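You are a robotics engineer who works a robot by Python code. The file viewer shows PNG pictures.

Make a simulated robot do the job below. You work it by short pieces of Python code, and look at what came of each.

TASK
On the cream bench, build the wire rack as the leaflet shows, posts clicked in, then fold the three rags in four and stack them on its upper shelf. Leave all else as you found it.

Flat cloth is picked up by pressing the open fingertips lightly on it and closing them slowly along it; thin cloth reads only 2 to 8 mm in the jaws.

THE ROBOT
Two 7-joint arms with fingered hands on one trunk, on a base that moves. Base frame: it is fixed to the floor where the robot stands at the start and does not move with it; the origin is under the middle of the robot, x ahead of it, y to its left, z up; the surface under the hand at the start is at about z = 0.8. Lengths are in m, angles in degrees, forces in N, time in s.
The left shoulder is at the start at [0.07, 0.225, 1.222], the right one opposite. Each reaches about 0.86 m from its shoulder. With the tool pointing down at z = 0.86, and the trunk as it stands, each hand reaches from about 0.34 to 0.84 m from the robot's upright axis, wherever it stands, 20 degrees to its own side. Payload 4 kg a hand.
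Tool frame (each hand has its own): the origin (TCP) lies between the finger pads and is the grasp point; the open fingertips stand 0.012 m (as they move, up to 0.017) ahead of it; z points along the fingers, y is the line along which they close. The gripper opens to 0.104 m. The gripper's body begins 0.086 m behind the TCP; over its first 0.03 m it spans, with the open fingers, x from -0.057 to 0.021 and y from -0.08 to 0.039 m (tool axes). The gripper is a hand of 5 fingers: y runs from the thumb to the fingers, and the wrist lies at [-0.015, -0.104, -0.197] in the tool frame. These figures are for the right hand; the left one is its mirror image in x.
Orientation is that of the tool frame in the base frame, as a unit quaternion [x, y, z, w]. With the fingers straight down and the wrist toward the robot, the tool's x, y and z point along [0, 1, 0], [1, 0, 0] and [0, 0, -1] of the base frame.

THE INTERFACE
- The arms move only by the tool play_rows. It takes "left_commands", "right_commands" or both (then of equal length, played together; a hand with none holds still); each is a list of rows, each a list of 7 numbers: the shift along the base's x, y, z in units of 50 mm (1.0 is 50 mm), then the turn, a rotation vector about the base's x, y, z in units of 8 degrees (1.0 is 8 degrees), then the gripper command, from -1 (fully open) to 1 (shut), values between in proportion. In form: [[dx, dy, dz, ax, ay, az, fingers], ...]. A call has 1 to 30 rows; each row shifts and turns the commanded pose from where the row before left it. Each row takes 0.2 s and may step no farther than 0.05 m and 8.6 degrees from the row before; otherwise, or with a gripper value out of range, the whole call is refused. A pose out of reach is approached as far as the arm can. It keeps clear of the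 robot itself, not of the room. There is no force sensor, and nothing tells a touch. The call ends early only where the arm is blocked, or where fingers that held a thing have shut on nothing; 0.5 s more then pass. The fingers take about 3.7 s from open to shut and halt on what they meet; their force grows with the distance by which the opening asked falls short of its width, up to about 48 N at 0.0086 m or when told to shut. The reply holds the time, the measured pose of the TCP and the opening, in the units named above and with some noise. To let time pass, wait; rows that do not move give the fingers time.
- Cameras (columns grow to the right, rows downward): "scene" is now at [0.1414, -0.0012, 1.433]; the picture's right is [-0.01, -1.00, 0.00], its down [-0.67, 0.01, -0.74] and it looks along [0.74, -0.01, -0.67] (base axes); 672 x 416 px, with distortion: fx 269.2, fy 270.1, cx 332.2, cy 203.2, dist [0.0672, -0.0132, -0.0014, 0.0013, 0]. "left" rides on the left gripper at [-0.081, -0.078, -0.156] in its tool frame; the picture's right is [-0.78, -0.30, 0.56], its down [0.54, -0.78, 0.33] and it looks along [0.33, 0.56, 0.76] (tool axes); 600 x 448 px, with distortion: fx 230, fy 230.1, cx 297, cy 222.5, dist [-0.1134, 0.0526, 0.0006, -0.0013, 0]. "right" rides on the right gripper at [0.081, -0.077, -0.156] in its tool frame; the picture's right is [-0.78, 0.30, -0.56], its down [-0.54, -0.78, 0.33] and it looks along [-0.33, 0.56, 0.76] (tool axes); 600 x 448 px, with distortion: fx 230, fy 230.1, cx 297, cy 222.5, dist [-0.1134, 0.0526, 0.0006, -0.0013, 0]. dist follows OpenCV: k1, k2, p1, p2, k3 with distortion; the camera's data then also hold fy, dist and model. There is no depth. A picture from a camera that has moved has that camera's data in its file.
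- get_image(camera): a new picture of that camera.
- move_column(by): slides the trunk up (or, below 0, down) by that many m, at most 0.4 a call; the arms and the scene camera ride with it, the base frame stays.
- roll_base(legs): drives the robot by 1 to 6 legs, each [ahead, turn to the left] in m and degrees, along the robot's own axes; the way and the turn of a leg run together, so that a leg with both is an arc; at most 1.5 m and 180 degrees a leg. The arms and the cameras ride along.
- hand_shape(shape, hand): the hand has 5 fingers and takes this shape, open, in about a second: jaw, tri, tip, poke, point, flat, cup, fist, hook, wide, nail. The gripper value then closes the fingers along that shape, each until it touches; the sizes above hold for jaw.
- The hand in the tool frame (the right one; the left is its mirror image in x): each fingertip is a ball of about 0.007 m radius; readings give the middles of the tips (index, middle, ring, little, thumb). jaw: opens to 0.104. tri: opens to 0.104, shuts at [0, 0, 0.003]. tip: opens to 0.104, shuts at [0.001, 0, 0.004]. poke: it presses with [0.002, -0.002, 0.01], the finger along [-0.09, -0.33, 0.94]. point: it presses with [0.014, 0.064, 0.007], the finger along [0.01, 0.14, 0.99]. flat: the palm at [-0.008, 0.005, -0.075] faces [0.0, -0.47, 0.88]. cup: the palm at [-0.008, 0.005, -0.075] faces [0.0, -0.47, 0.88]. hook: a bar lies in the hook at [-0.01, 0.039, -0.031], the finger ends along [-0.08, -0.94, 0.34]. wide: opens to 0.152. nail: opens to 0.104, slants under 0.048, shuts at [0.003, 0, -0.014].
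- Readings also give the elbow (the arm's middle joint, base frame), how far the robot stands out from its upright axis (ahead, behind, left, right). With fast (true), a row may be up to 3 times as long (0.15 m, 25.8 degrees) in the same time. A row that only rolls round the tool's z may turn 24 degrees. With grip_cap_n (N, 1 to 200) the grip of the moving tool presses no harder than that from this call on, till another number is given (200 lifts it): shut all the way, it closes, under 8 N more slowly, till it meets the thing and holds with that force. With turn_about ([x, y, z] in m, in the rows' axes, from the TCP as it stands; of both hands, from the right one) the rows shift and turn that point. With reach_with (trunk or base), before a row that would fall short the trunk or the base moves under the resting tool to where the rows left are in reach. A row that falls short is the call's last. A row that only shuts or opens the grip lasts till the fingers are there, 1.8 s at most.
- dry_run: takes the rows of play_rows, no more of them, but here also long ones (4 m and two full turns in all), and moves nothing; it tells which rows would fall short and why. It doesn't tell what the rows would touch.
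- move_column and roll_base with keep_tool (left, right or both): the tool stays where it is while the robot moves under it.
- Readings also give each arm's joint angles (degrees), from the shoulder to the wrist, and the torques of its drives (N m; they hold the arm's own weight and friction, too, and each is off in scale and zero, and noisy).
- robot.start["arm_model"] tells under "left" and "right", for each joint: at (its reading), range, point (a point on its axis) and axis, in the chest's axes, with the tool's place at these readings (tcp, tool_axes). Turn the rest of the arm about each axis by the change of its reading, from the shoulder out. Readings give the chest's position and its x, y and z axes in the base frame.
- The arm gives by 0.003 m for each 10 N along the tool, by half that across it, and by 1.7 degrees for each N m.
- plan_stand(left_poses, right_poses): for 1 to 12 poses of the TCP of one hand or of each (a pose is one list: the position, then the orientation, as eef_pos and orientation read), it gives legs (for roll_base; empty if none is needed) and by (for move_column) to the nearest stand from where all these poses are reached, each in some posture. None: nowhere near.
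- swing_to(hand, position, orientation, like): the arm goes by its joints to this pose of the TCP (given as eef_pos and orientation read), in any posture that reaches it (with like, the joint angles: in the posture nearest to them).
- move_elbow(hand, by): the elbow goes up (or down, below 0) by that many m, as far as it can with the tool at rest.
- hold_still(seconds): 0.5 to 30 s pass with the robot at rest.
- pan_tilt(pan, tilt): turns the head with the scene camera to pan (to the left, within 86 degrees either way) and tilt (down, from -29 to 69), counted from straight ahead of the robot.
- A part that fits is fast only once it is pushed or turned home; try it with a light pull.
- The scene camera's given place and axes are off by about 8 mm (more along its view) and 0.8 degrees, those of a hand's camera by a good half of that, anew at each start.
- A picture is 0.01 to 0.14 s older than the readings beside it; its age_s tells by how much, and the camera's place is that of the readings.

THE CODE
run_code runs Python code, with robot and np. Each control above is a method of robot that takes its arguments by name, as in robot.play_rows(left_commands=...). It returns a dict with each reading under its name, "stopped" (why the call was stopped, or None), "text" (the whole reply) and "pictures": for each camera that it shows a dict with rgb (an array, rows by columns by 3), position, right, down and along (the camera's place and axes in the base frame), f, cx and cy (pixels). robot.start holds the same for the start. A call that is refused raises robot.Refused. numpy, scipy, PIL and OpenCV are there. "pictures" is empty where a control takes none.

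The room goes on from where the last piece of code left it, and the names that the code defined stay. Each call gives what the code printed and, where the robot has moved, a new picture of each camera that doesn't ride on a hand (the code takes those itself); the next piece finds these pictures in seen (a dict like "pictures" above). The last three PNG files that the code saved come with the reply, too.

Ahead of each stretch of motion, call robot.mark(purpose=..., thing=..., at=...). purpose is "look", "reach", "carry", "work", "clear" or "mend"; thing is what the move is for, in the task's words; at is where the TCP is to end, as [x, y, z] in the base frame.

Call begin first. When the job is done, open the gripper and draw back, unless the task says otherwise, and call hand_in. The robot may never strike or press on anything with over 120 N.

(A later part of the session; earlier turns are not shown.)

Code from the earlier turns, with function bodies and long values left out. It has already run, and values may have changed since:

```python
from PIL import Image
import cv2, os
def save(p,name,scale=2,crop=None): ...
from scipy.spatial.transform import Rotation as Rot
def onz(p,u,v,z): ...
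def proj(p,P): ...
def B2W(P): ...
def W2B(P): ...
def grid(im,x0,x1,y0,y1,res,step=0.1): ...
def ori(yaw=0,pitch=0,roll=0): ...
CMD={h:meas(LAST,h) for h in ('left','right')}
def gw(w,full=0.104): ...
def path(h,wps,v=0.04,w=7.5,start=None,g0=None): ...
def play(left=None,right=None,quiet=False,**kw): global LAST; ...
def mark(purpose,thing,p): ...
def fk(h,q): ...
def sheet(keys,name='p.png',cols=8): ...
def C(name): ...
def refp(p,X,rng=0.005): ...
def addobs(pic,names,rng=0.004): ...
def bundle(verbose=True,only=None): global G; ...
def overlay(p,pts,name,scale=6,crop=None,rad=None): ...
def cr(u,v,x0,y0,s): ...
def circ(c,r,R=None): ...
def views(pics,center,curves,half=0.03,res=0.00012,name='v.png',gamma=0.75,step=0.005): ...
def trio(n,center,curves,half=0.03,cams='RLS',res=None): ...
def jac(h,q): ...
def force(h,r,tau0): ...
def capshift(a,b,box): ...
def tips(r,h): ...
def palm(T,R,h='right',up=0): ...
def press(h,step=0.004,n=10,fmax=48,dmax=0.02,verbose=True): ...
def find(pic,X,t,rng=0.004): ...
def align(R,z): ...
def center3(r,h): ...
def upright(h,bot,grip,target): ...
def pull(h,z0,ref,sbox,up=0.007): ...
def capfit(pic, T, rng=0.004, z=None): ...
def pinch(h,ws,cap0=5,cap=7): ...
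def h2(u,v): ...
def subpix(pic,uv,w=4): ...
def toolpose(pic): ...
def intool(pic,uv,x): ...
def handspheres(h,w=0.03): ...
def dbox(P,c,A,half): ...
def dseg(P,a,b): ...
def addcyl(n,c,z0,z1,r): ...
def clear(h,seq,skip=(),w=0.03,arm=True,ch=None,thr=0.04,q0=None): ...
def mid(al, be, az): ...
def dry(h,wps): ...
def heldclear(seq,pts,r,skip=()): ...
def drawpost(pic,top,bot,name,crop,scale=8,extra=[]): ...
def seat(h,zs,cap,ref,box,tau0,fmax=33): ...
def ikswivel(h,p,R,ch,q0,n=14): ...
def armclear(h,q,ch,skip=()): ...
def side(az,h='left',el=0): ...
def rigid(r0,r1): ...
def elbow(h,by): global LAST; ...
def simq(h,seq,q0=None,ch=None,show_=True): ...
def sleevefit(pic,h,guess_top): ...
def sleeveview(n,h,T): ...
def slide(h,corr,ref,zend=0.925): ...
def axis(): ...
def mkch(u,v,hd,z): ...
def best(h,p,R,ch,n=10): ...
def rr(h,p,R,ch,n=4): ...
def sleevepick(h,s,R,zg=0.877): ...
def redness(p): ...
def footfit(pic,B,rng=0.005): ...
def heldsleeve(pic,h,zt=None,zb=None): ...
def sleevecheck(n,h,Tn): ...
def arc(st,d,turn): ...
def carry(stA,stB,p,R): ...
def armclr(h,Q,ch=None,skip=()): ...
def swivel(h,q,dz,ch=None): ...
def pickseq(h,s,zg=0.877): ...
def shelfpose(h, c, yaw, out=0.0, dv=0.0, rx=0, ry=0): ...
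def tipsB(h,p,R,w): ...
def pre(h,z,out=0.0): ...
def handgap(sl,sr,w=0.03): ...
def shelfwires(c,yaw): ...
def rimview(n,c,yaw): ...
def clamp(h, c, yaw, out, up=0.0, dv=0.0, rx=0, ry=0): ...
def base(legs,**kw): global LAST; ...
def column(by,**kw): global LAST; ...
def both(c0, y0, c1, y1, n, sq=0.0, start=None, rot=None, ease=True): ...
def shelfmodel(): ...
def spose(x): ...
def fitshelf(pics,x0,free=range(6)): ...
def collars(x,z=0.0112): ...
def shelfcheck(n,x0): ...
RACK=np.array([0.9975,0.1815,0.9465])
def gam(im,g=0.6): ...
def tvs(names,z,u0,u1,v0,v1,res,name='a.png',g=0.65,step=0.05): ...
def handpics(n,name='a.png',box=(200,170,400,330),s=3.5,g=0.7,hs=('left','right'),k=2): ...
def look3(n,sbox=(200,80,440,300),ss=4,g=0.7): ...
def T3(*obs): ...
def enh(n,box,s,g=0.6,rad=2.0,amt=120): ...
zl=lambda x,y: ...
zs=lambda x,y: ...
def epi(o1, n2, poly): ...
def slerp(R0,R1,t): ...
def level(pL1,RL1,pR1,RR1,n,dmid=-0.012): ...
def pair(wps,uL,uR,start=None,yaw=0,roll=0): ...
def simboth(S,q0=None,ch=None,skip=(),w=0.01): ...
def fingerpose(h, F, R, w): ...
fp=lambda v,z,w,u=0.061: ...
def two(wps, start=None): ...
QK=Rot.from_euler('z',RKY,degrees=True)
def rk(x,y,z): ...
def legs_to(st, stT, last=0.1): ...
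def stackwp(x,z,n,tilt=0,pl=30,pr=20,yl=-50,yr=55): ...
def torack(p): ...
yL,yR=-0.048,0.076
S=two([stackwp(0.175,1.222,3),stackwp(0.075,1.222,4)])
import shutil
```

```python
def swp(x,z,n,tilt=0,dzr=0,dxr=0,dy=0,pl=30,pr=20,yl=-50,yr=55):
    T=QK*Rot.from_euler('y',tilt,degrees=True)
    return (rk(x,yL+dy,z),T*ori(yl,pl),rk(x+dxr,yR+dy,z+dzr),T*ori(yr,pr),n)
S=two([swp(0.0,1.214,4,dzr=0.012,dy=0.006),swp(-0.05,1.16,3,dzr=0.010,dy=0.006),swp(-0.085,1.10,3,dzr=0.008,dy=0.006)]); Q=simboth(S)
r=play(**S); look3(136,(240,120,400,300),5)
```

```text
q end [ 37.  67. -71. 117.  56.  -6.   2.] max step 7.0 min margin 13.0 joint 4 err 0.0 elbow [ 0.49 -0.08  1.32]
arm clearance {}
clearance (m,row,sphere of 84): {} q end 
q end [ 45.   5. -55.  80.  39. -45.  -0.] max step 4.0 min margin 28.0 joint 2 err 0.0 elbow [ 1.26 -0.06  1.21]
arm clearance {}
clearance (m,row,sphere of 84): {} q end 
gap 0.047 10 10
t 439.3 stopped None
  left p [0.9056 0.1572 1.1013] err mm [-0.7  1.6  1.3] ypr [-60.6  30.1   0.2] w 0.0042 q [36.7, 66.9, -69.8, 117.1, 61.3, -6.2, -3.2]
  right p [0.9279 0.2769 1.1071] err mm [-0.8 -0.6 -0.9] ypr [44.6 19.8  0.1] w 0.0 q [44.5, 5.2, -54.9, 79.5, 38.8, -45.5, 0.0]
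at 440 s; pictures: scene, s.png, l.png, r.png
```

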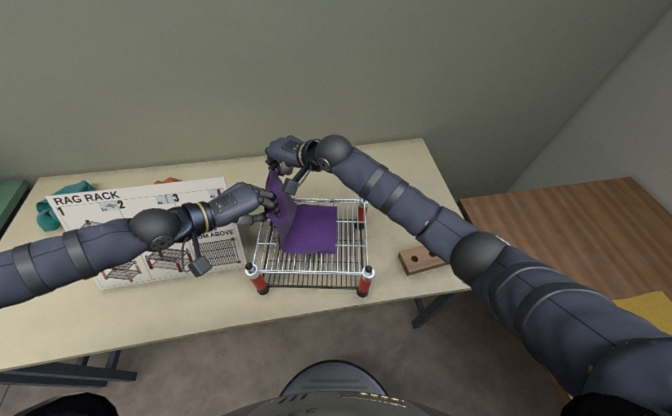

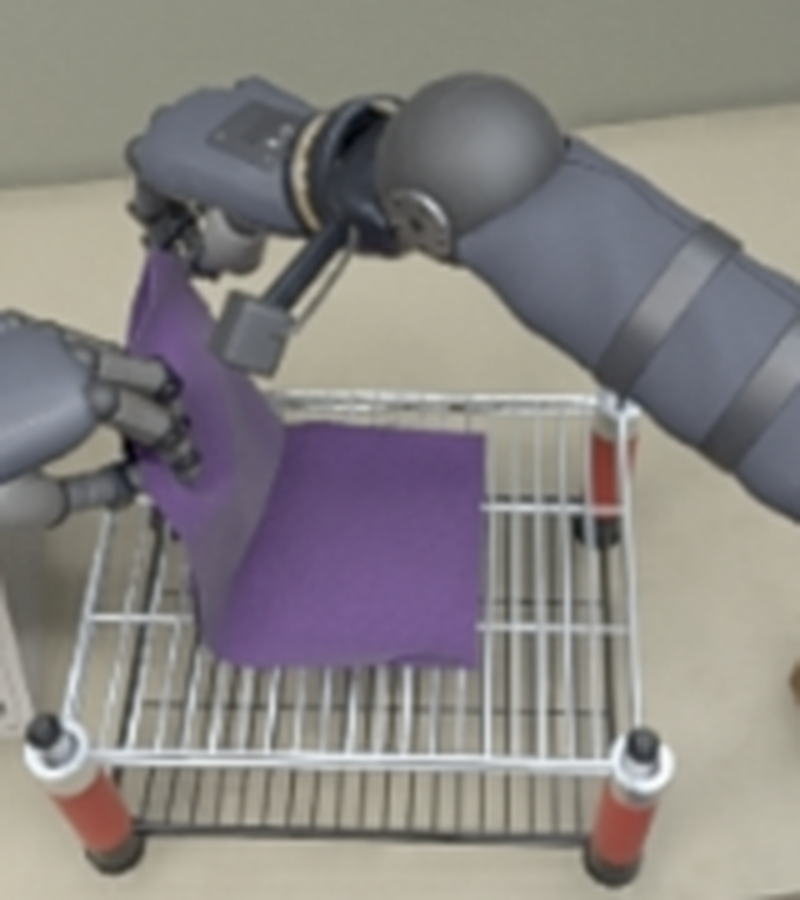

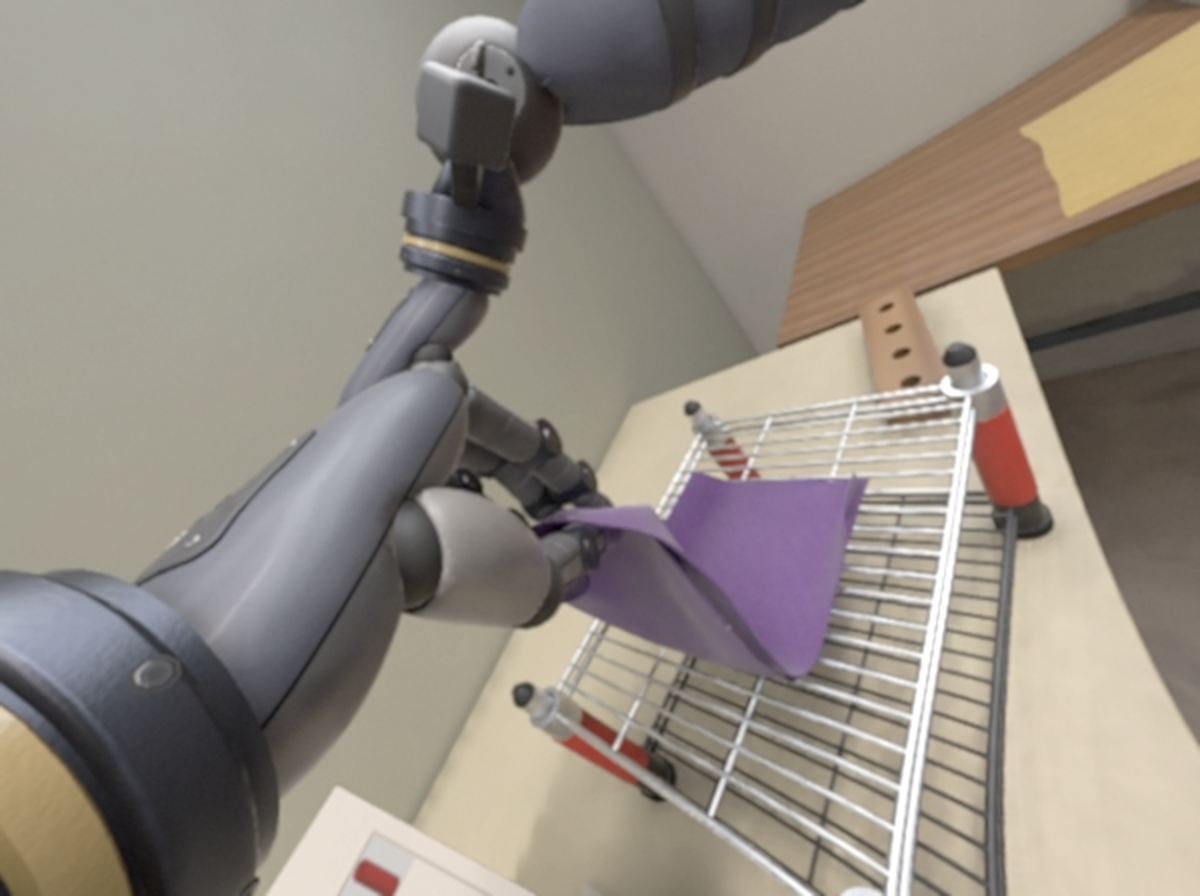

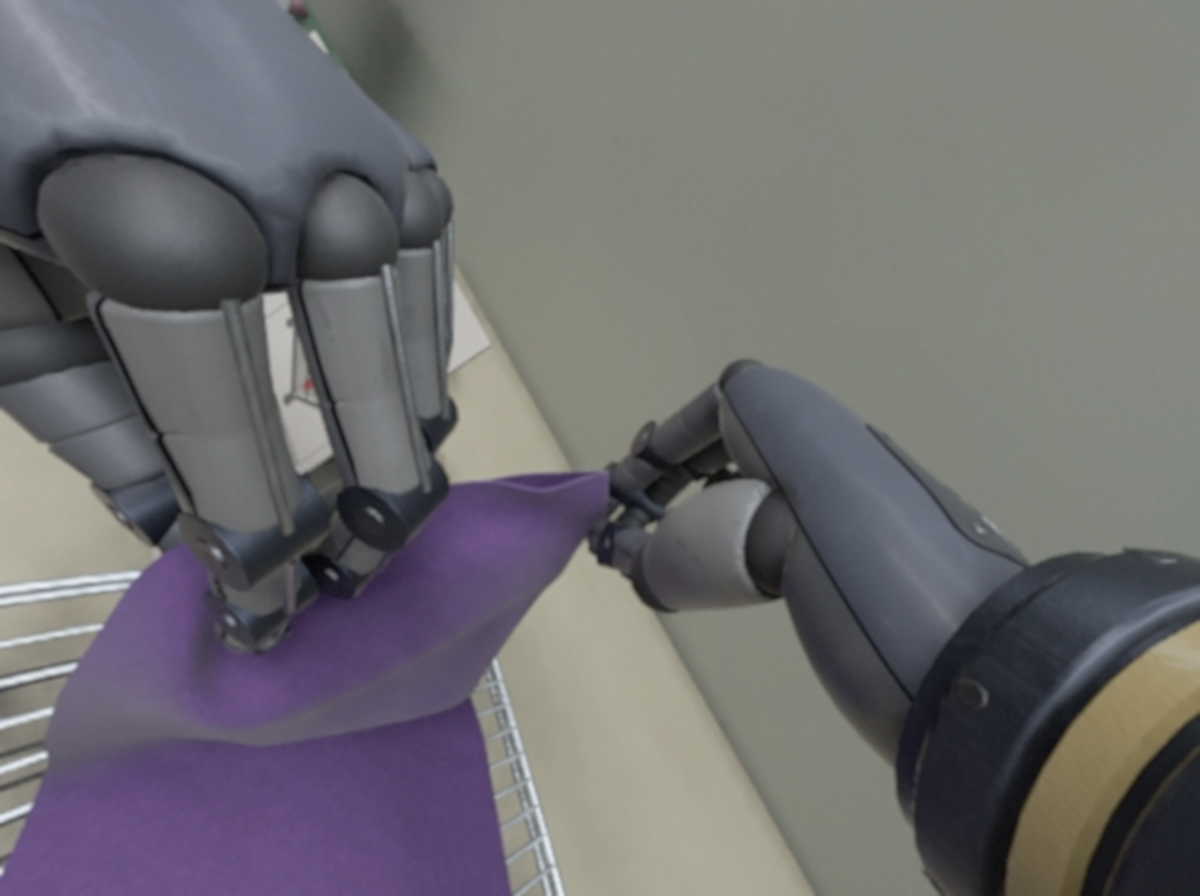

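```python
def racktv(n,z=0.96,res=0.0005,x0=-0.18,x1=0.18,y0=-0.14,y1=0.14,g=0.65):
    p=C(n); xs=np.arange(x0,x1,res); ys=np.arange(y1,y0,-res); X,Y=np.meshgrid(xs,ys)
    P=QK.apply(np.stack([X.ravel(),Y.ravel(),np.zeros(X.size)],1))+[RACK[0],RACK[1],z]
    return P,X.shape
S_=C('S136')
for nm,(a,b) in dict(far=(486,435),near=(476,668),fl=(285,425),nl=(222,662)).items():
    print(nm,torack(W2B(onz(S_,240+a/5,120+b/5,0.96))).round(3))
for nm,(a,b) in dict(far=(693,473),near=(868,477),near2=(855,475),nl=(800,678)).items():
    print(nm,torack(W2B(onz(C('L136'),a/2,b/2,0.96))).round(3))
```

```text
far [0.07  0.083 0.96 ]
near [ 0.067 -0.068  0.96 ]
fl [-0.051  0.087  0.96 ]
nl [-0.069 -0.068  0.96 ]
far [0.076 0.088 0.96 ]
near [ 0.064 -0.069  0.96 ]
near2 [ 0.066 -0.06   0.96 ]
nl [-0.072 -0.065  0.96 ]
at 440 s; pictures: none, as the robot has not moved
```

```python
def swp(x,z,n,tl=0,tr=0,dzr=0,dxr=0,dy=0,pl=30,pr=20,yl=-50,yr=55):
    TL=QK*Rot.from_euler('y',tl,degrees=True); TR=QK*Rot.from_euler('y',tr,degrees=True)
    return (rk(x,yL+dy,z),TL*ori(yl,pl),rk(x+dxr,yR+dy,z+dzr),TR*ori(yr,pr),n)
for tl,tr in ((20,20),(30,20),(35,25),(40,30)):
    W=[swp(-0.093,1.078,2,dy=0.006),swp(-0.025,1.027,4,tl/2,tr/2,dy=0.006),swp(0.040,0.979,4,tl,tr,dy=0.006)]
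    print(tl,tr); S=two(W); Q=simboth(S)
    for h in S: print(h,[torack(t).round(3) for t in tipsB(h,S[h][-1][0],S[h][-1][1],0.003)])
```

```text
20 20
q end [ 19.  31. -58. 106.  15. -39.   6.] max step 13.0 min margin 28.0 joint 4 err 0.0 elbow [ 0.63 -0.09  1.16]
arm clearance {}
clearance (m,row,sphere of 84): {'rack': (0.0073, 9, 68)} q end 
q end [ 26.  14. -38.  64. 104. -32. -74.] max step 16.0 min margin 27.0 joint 2 err 0.0 elbow [ 1.3  -0.15  1.15]
arm clearance {}
clearance (m,row,sphere of 84): {'rack': (0.0036, 9, 68)} q end 
gap 0.046 10 10
left [array([ 0.051, -0.041,  0.976]), array([ 0.04 , -0.028,  0.98 ]), array([ 0.031, -0.016,  0.987]), array([ 0.033, -0.046,  0.974])]
right [array([0.029, 0.082, 0.982]), array([0.038, 0.096, 0.979]), array([0.049, 0.109, 0.979]), array([0.044, 0.077, 0.971])]
30 20
q end [ 24.  28. -63. 107.  10. -51.   7.] max step 15.0 min margin 28.0 joint 4 err 0.0 elbow [ 0.65 -0.07  1.16]
arm clearance {}
clearance (m,row,sphere of 84): {'rack': (0.009, 9, 68)} q end 
q end [ 26.  14. -38.  64. 104. -32. -74.] max step 16.0 min margin 27.0 joint 2 err 0.0 elbow [ 1.3  -0.15  1.15]
arm clearance {}
clearance (m,row,sphere of 84): {'rack': (0.0036, 9, 68)} q end 
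gap 0.033 10 10
left [array([ 0.05 , -0.041,  0.974]), array([ 0.04 , -0.028,  0.98 ]), array([ 0.033, -0.016,  0.989]), array([ 0.032, -0.046,  0.975])]
right [array([0.029, 0.082, 0.982]), array([0.038, 0.096, 0.979]), array([0.049, 0.109, 0.979]), array([0.044, 0.077, 0.971])]
35 25
q end [ 26.  27. -65. 106.   9. -57.   7.] max step 15.0 min margin 28.0 joint 4 err 0.0 elbow [ 0.66 -0.06  1.17]
arm clearance {}
clearance (m,row,sphere of 84): {'rack': (0.0084, 9, 0)} q end 
q end [ 24.  11. -31.  60. 109. -37. -82.] max step 17.0 min margin 27.0 joint 2 err 0.0 elbow [ 1.28 -0.15  1.14]
arm clearance {}
clearance (m,row,sphere of 84): {'rack': (0.0032, 9, 68)} q end 
gap 0.033 10 10
left [array([ 0.049, -0.041,  0.973]), array([ 0.041, -0.028,  0.98 ]), array([ 0.034, -0.016,  0.989]), array([ 0.032, -0.046,  0.976])]
right [array([0.03 , 0.082, 0.983]), array([0.038, 0.096, 0.979]), array([0.049, 0.109, 0.978]), array([0.043, 0.077, 0.971])]
40 30
q end [ 29.  25. -68. 106.   7. -63.   7.] max step 16.0 min margin 28.0 joint 4 err 0.0 elbow [ 0.67 -0.05  1.17]
arm clearance {}
clearance (m,row,sphere of 84): {'rack': (0.0074, 9, 0)} q end 
q end [ 23.   8. -26.  56. 114. -42. -89.] max step 19.0 min margin 27.0 joint 2 err 0.0 elbow [ 1.27 -0.15  1.14]
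arm clearance {}
clearance (m,row,sphere of 84): {'rack': (0.0028, 9, 68), 'postFR': (0.0377, 9, 62)} q end 
gap 0.033 10 10
left [array([ 0.049, -0.041,  0.973]), array([ 0.041, -0.028,  0.98 ]), array([ 0.035, -0.016,  0.99 ]), array([ 0.031, -0.046,  0.977])]
right [array([0.03 , 0.082, 0.984]), array([0.038, 0.096, 0.979]), array([0.049, 0.109, 0.978]), array([0.043, 0.077, 0.971])]
at 440 s; pictures: none, as the robot has not moved
```

```python
mark('work','purple rag',rk(0.04,0.02,0.98))
W=[swp(-0.093,1.078,2,dy=0.006),swp(-0.027,1.027,5,16,10,dy=0.006),swp(0.038,0.981,5,32,20,dy=0.006)]
S=two(W); r=play(**S); look3(137,(240,120,400,300),5)
```

```text
t 442.6 stopped None
  left p [1.0288 0.1339 0.9824] err mm [1.5 0.6 1.4] ypr [-66.9   3.8  20.1] w 0.0042 q [22.6, 26.9, -60.2, 107.0, 10.7, -54.6, 3.2]
  right p [1.0507 0.2544 0.9816] err mm [ 1.1 -0.9  0.6] ypr [37.9 35.8 14.2] w 0.0 q [27.1, 15.6, -42.1, 64.6, 108.0, -29.3, -73.9]
at 443 s; pictures: scene, s.png, l.png, r.png
```

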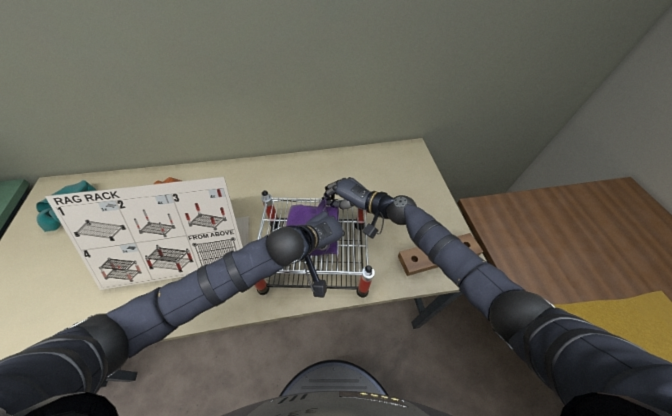

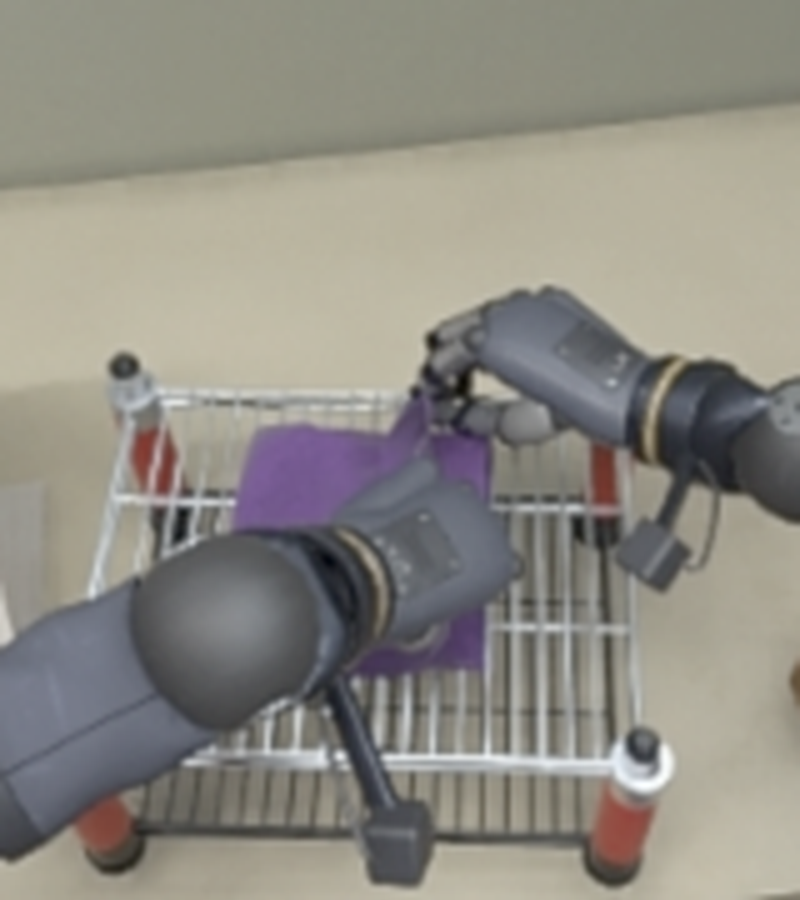

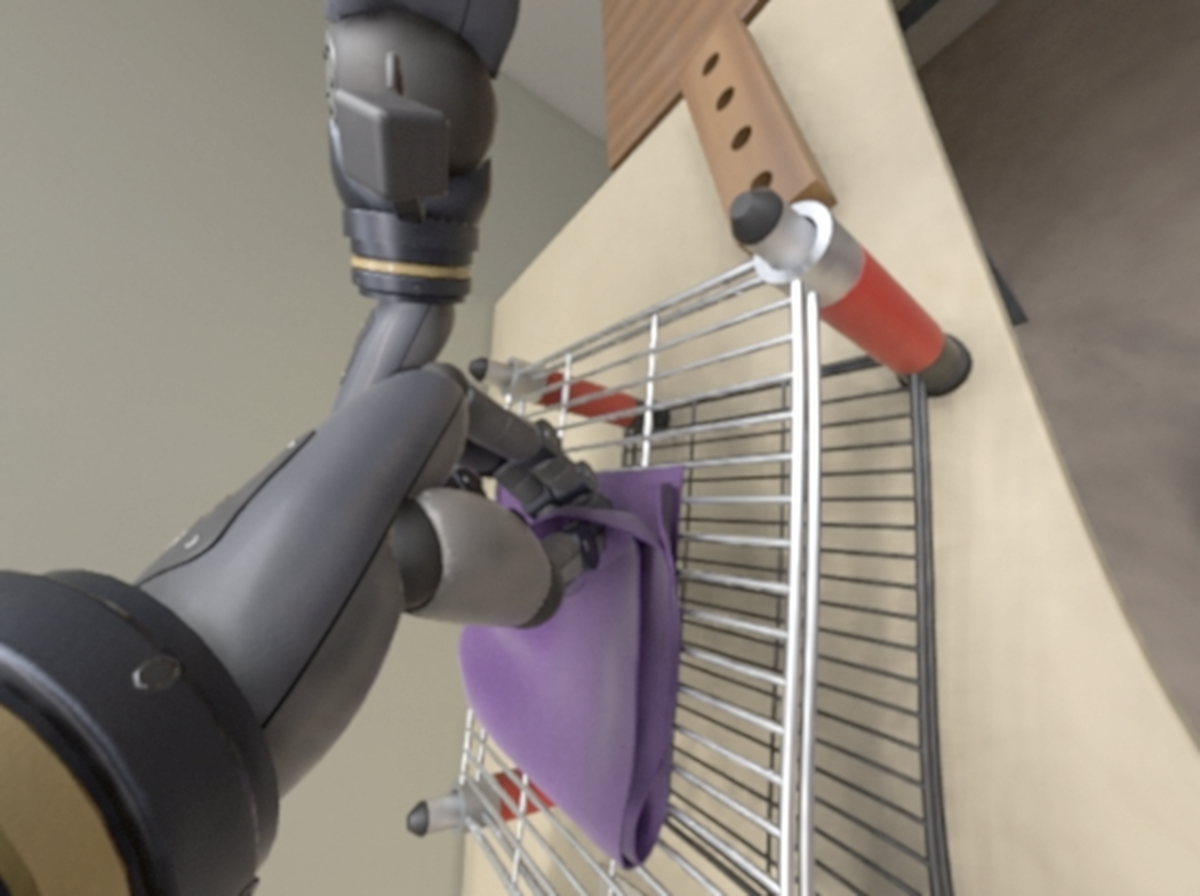

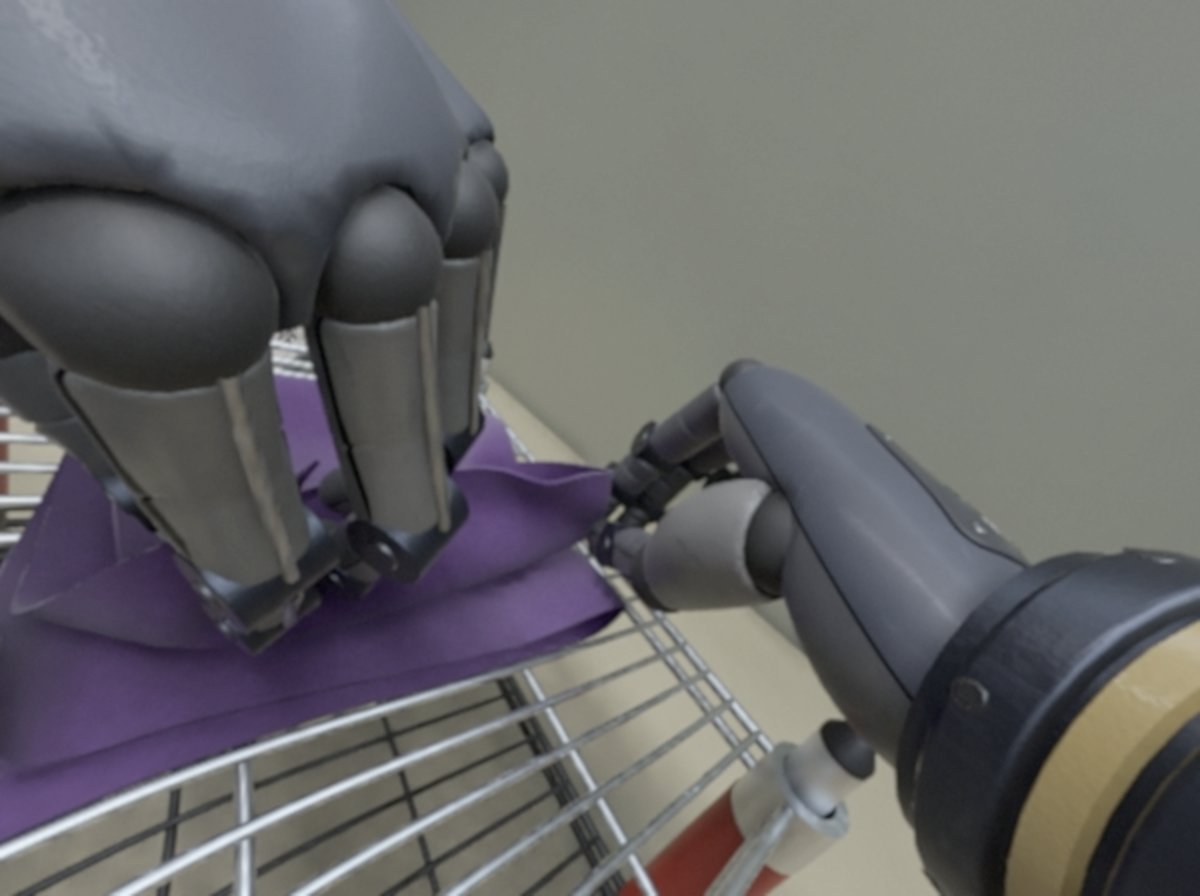

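```python
S_=C('S137')
for nm,(a,b) in dict(far=(491,437),near=(483,670),fl=(252,432),ml=(233,525),endR=(420,388)).items():
    print(nm,[torack(W2B(onz(S_,240+a/5,120+b/5,z))).round(3) for z in (0.96,0.97)])
for nm,(a,b) in dict(near=(683,467),near2=(675,487),nl=(630,868),fl=(460,640)).items():
    print(nm,[torack(W2B(onz(C('L137'),a/2,b/2,z))).round(3) for z in (0.96,0.97)])
Image.fromarray(enh('L137',(225,200,365,440),5)).save('a.png')
Image.fromarray(enh('R137',(0,180,330,420),3.6)).save('b.png')
```

```text
far [array([0.073, 0.081, 0.96 ]), array([0.073, 0.074, 0.97 ])]
near [array([ 0.071, -0.069,  0.96 ]), array([ 0.071, -0.074,  0.97 ])]
fl [array([-0.071,  0.081,  0.96 ]), array([-0.069,  0.074,  0.97 ])]
ml [array([-0.074,  0.017,  0.96 ]), array([-0.072,  0.011,  0.97 ])]
endR [array([0.029, 0.116, 0.96 ]), array([0.029, 0.109, 0.97 ])]
near [array([ 0.069, -0.071,  0.96 ]), array([ 0.067, -0.08 ,  0.97 ])]
near2 [array([ 0.061, -0.067,  0.96 ]), array([ 0.06 , -0.077,  0.97 ])]
nl [array([-0.084, -0.058,  0.96 ]), array([-0.075, -0.068,  0.97 ])]
fl [array([-0.046,  0.133,  0.96 ]), array([-0.04 ,  0.109,  0.97 ])]
at 443 s; pictures: a.png, b.png
```

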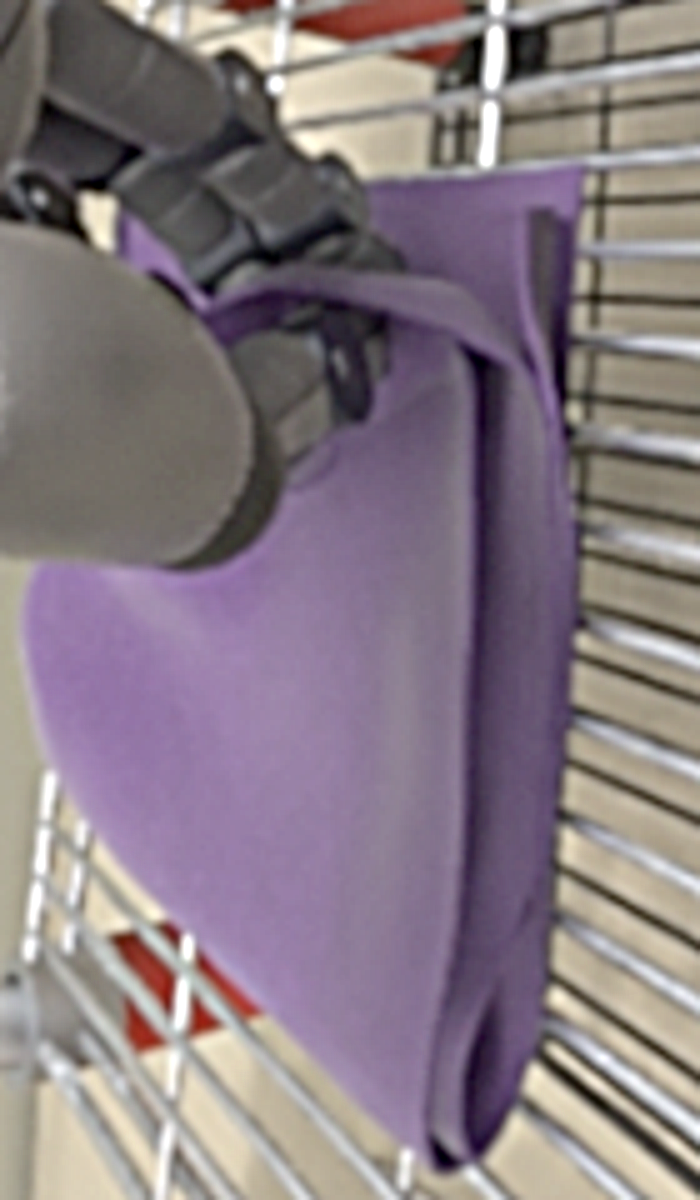

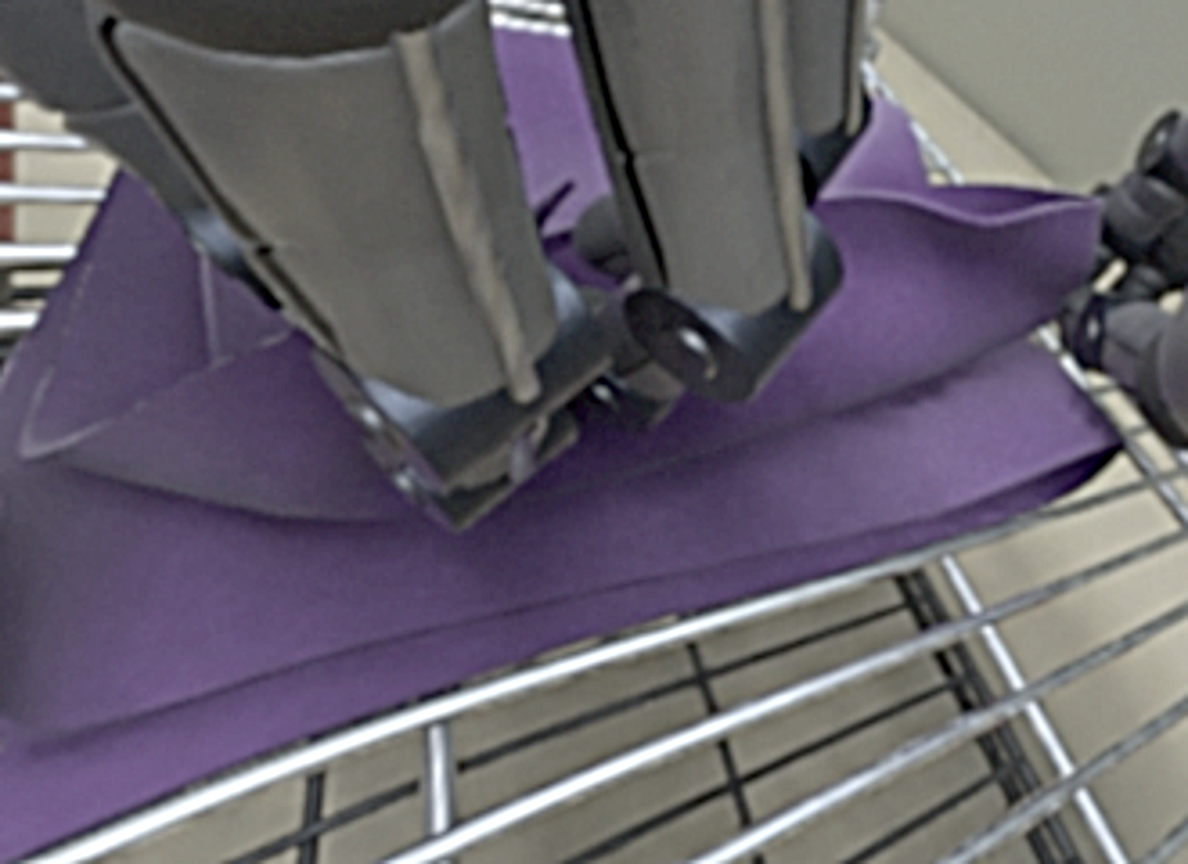

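```python
mark('clear','purple rag',rk(0.09,0.02,1.06))
ex=QK.apply([1,0,0]); ey=QK.apply([0,1,0]); ez=np.array([0,0,1.])
S={}
for h,dy in (('left',0.0),('right',0.012)):
    p,R=CMD[h]
    S[h]=path(h,[dict(g=gw(0.022),gnow=True,n=1),dict(p=p+0.03*ex+0.012*ez+dy*ey,n=3),dict(p=p+0.05*ex+0.08*ez+dy*1.5*ey,n=3)])
Q=simboth(S,w=0.022)
r=play(**S); look3(138,(240,120,400,300),5)
```

```text
q end [ 28.  19. -60. 113.  12. -70.   4.] max step 4.0 min margin 31.0 joint 4 err 0.0 elbow [ 0.7  -0.05  1.16]
arm clearance {}
clearance (m,row,sphere of 84): {'rack': (0.0109, 0, 68)} q end 
q end [ 32.  27. -45.  77. 104. -30. -57.] max step 6.0 min margin 38.0 joint 2 err 0.0 elbow [ 1.37 -0.14  1.19]
arm clearance {}
clearance (m,row,sphere of 84): {'rack': (0.0021, 0, 68), 'postFR': (0.0387, 3, 74)} q end 
gap 0.031 7 7
t 445.4 stopped None
  left p [1.078  0.125  1.0629] err mm [1.6 0.7 1.9] ypr [-66.9   3.9  20. ] w 0.022 q [28.7, 18.6, -59.4, 113.2, 12.3, -70.9, 3.8]
  right p [1.1023 0.264  1.0612] err mm [0.2 0.1 0.2] ypr [37.9 35.7 14. ] w 0.0236 q [32.9, 27.4, -45.8, 77.1, 104.7, -29.4, -56.4]
at 445 s; pictures: scene, s.png, l.png, r.png
```

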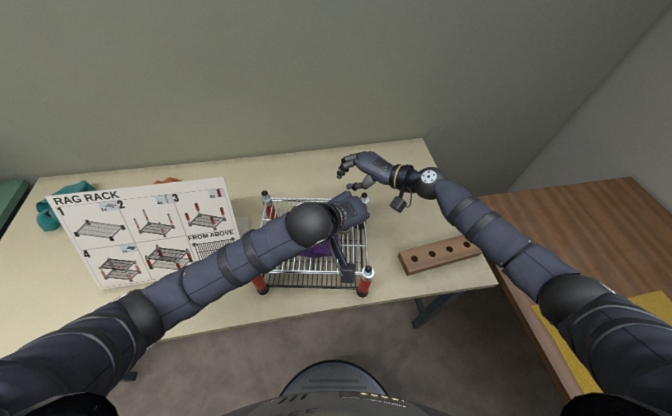

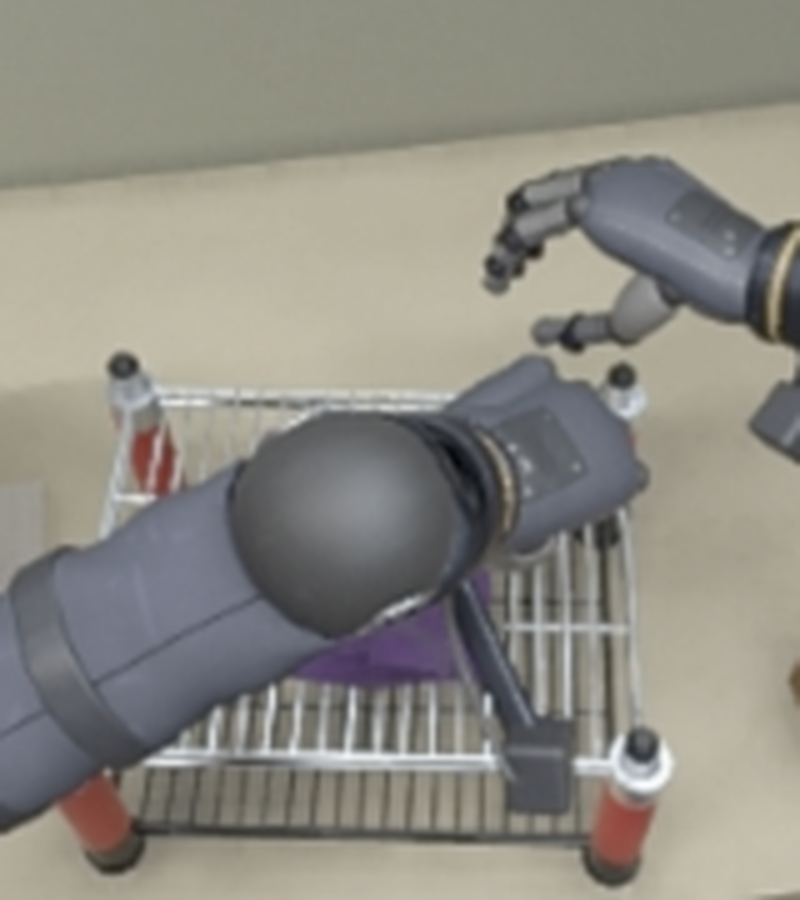

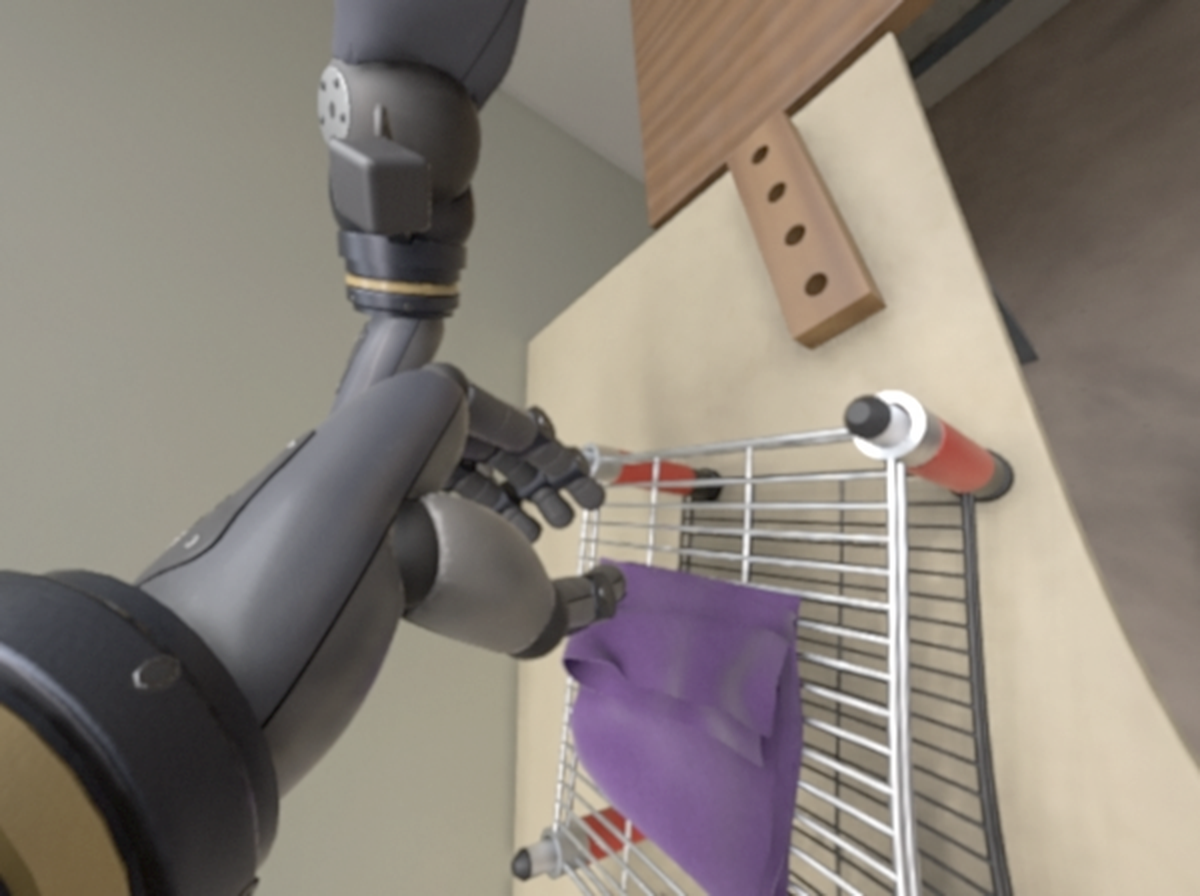

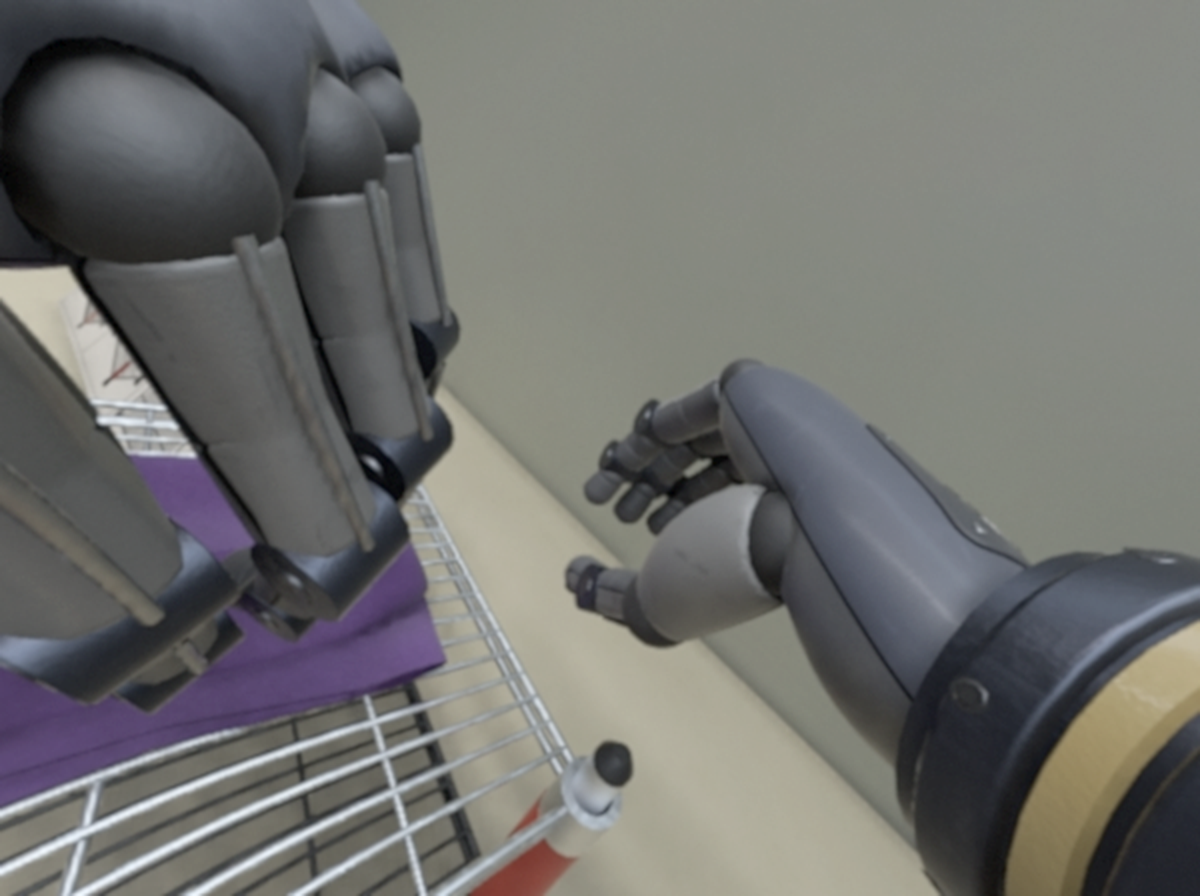

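```python
Image.fromarray(enh('L138',(270,265,420,448),6)).save('a.png')
def racktv(n,z=0.968,res=0.0003,x0=-0.12,x1=0.12,y0=-0.11,y1=0.12,g=0.65,step=0.02):
    p=C(n); xs=np.arange(x0,x1,res); ys=np.arange(y1,y0,-res); X,Y=np.meshgrid(xs,ys)
    P=B2W(QK.apply(np.stack([X.ravel(),Y.ravel(),np.zeros(X.size)],1))+[RACK[0],RACK[1],z])
    uv=proj(p,P); c=(P-p['position'])@np.array(p['along']); uv[c<0.02]=-10
    im=cv2.remap(p['rgb'],uv[:,0].reshape(X.shape).astype(np.float32),uv[:,1].reshape(X.shape).astype(np.float32),cv2.INTER_CUBIC)
    im=gam(im,g)
    return grid(im,x0,x1,y0,y1,res,step) if step else im
Image.fromarray(np.hstack([racktv('L138'),racktv('R138')])).save('b.png')
```

```text
at 445 s; pictures: a.png, b.png
```

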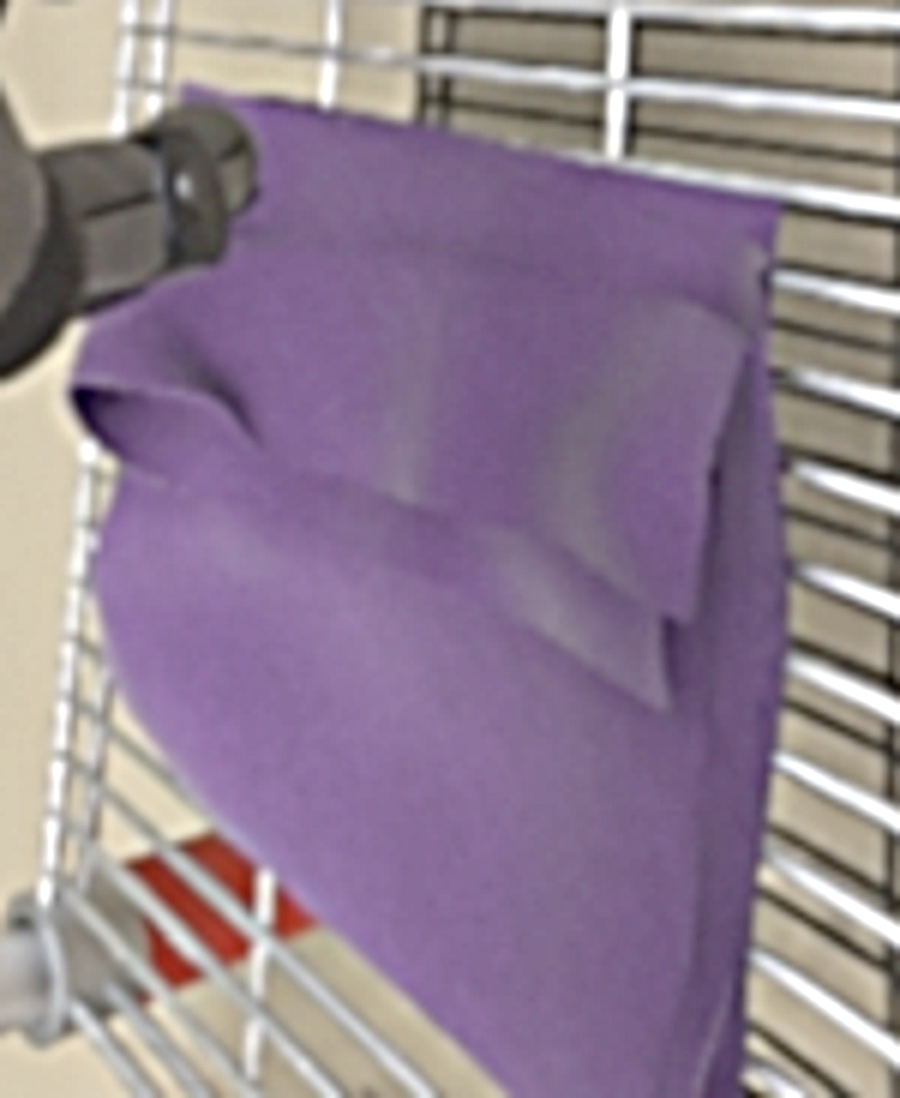

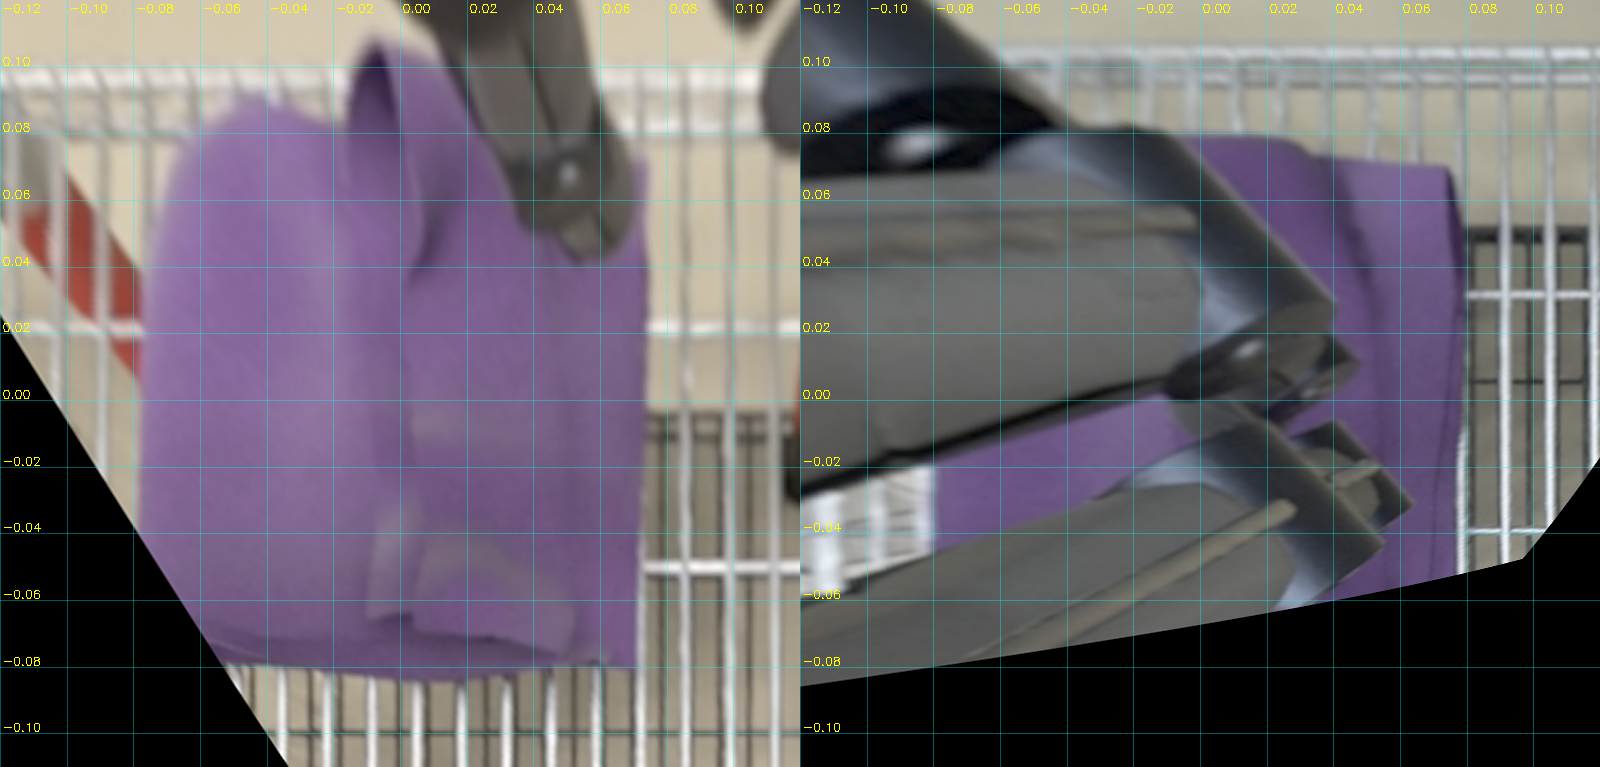

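```python
pL=rk(-0.045,-0.065,1.06); RL=QK*ori(-62,12); pR=rk(0.035,0.07,1.045); RR=QK*ori(65,15)
S={'left':path('left',[dict(p=pL,R=RL,g=gw(0.04),n=5)]),'right':path('right',[dict(p=pR,R=RR,g=gw(0.05),n=5)])}
Q=simboth(S,w=0.045)
mark('mend','purple rag',pR)
r=play(**S); look3(139,(240,120,400,300),5)
```

```text
q end [ 24.  49. -47. 115.  66. -45. -21.] max step 14.0 min margin 26.0 joint 4 err 0.0 elbow [ 0.55 -0.08  1.23]
arm clearance {}
clearance (m,row,sphere of 84): {} q end 
q end [ 47.  24. -64.  81.  70. -39. -24.] max step 8.0 min margin 47.0 joint 2 err 0.0 elbow [ 1.36 -0.08  1.23]
arm clearance {}
clearance (m,row,sphere of 84): {} q end 
gap 0.049 5 5
t 447.5 stopped None
  left p [0.942  0.1258 1.0614] err mm [0.5 0.1 1.4] ypr [-72.8  12.    0. ] w 0.0395 q [26.2, 50.1, -49.8, 114.7, 66.4, -44.1, -20.2]
  right p [1.0438 0.2435 1.0455] err mm [-0.7 -0.5  0.5] ypr [54.7 14.9 -0.2] w 0.049 q [48.6, 24.4, -66.6, 81.1, 70.6, -37.6, -22.9]
at 448 s; pictures: scene, s.png, l.png, r.png
```

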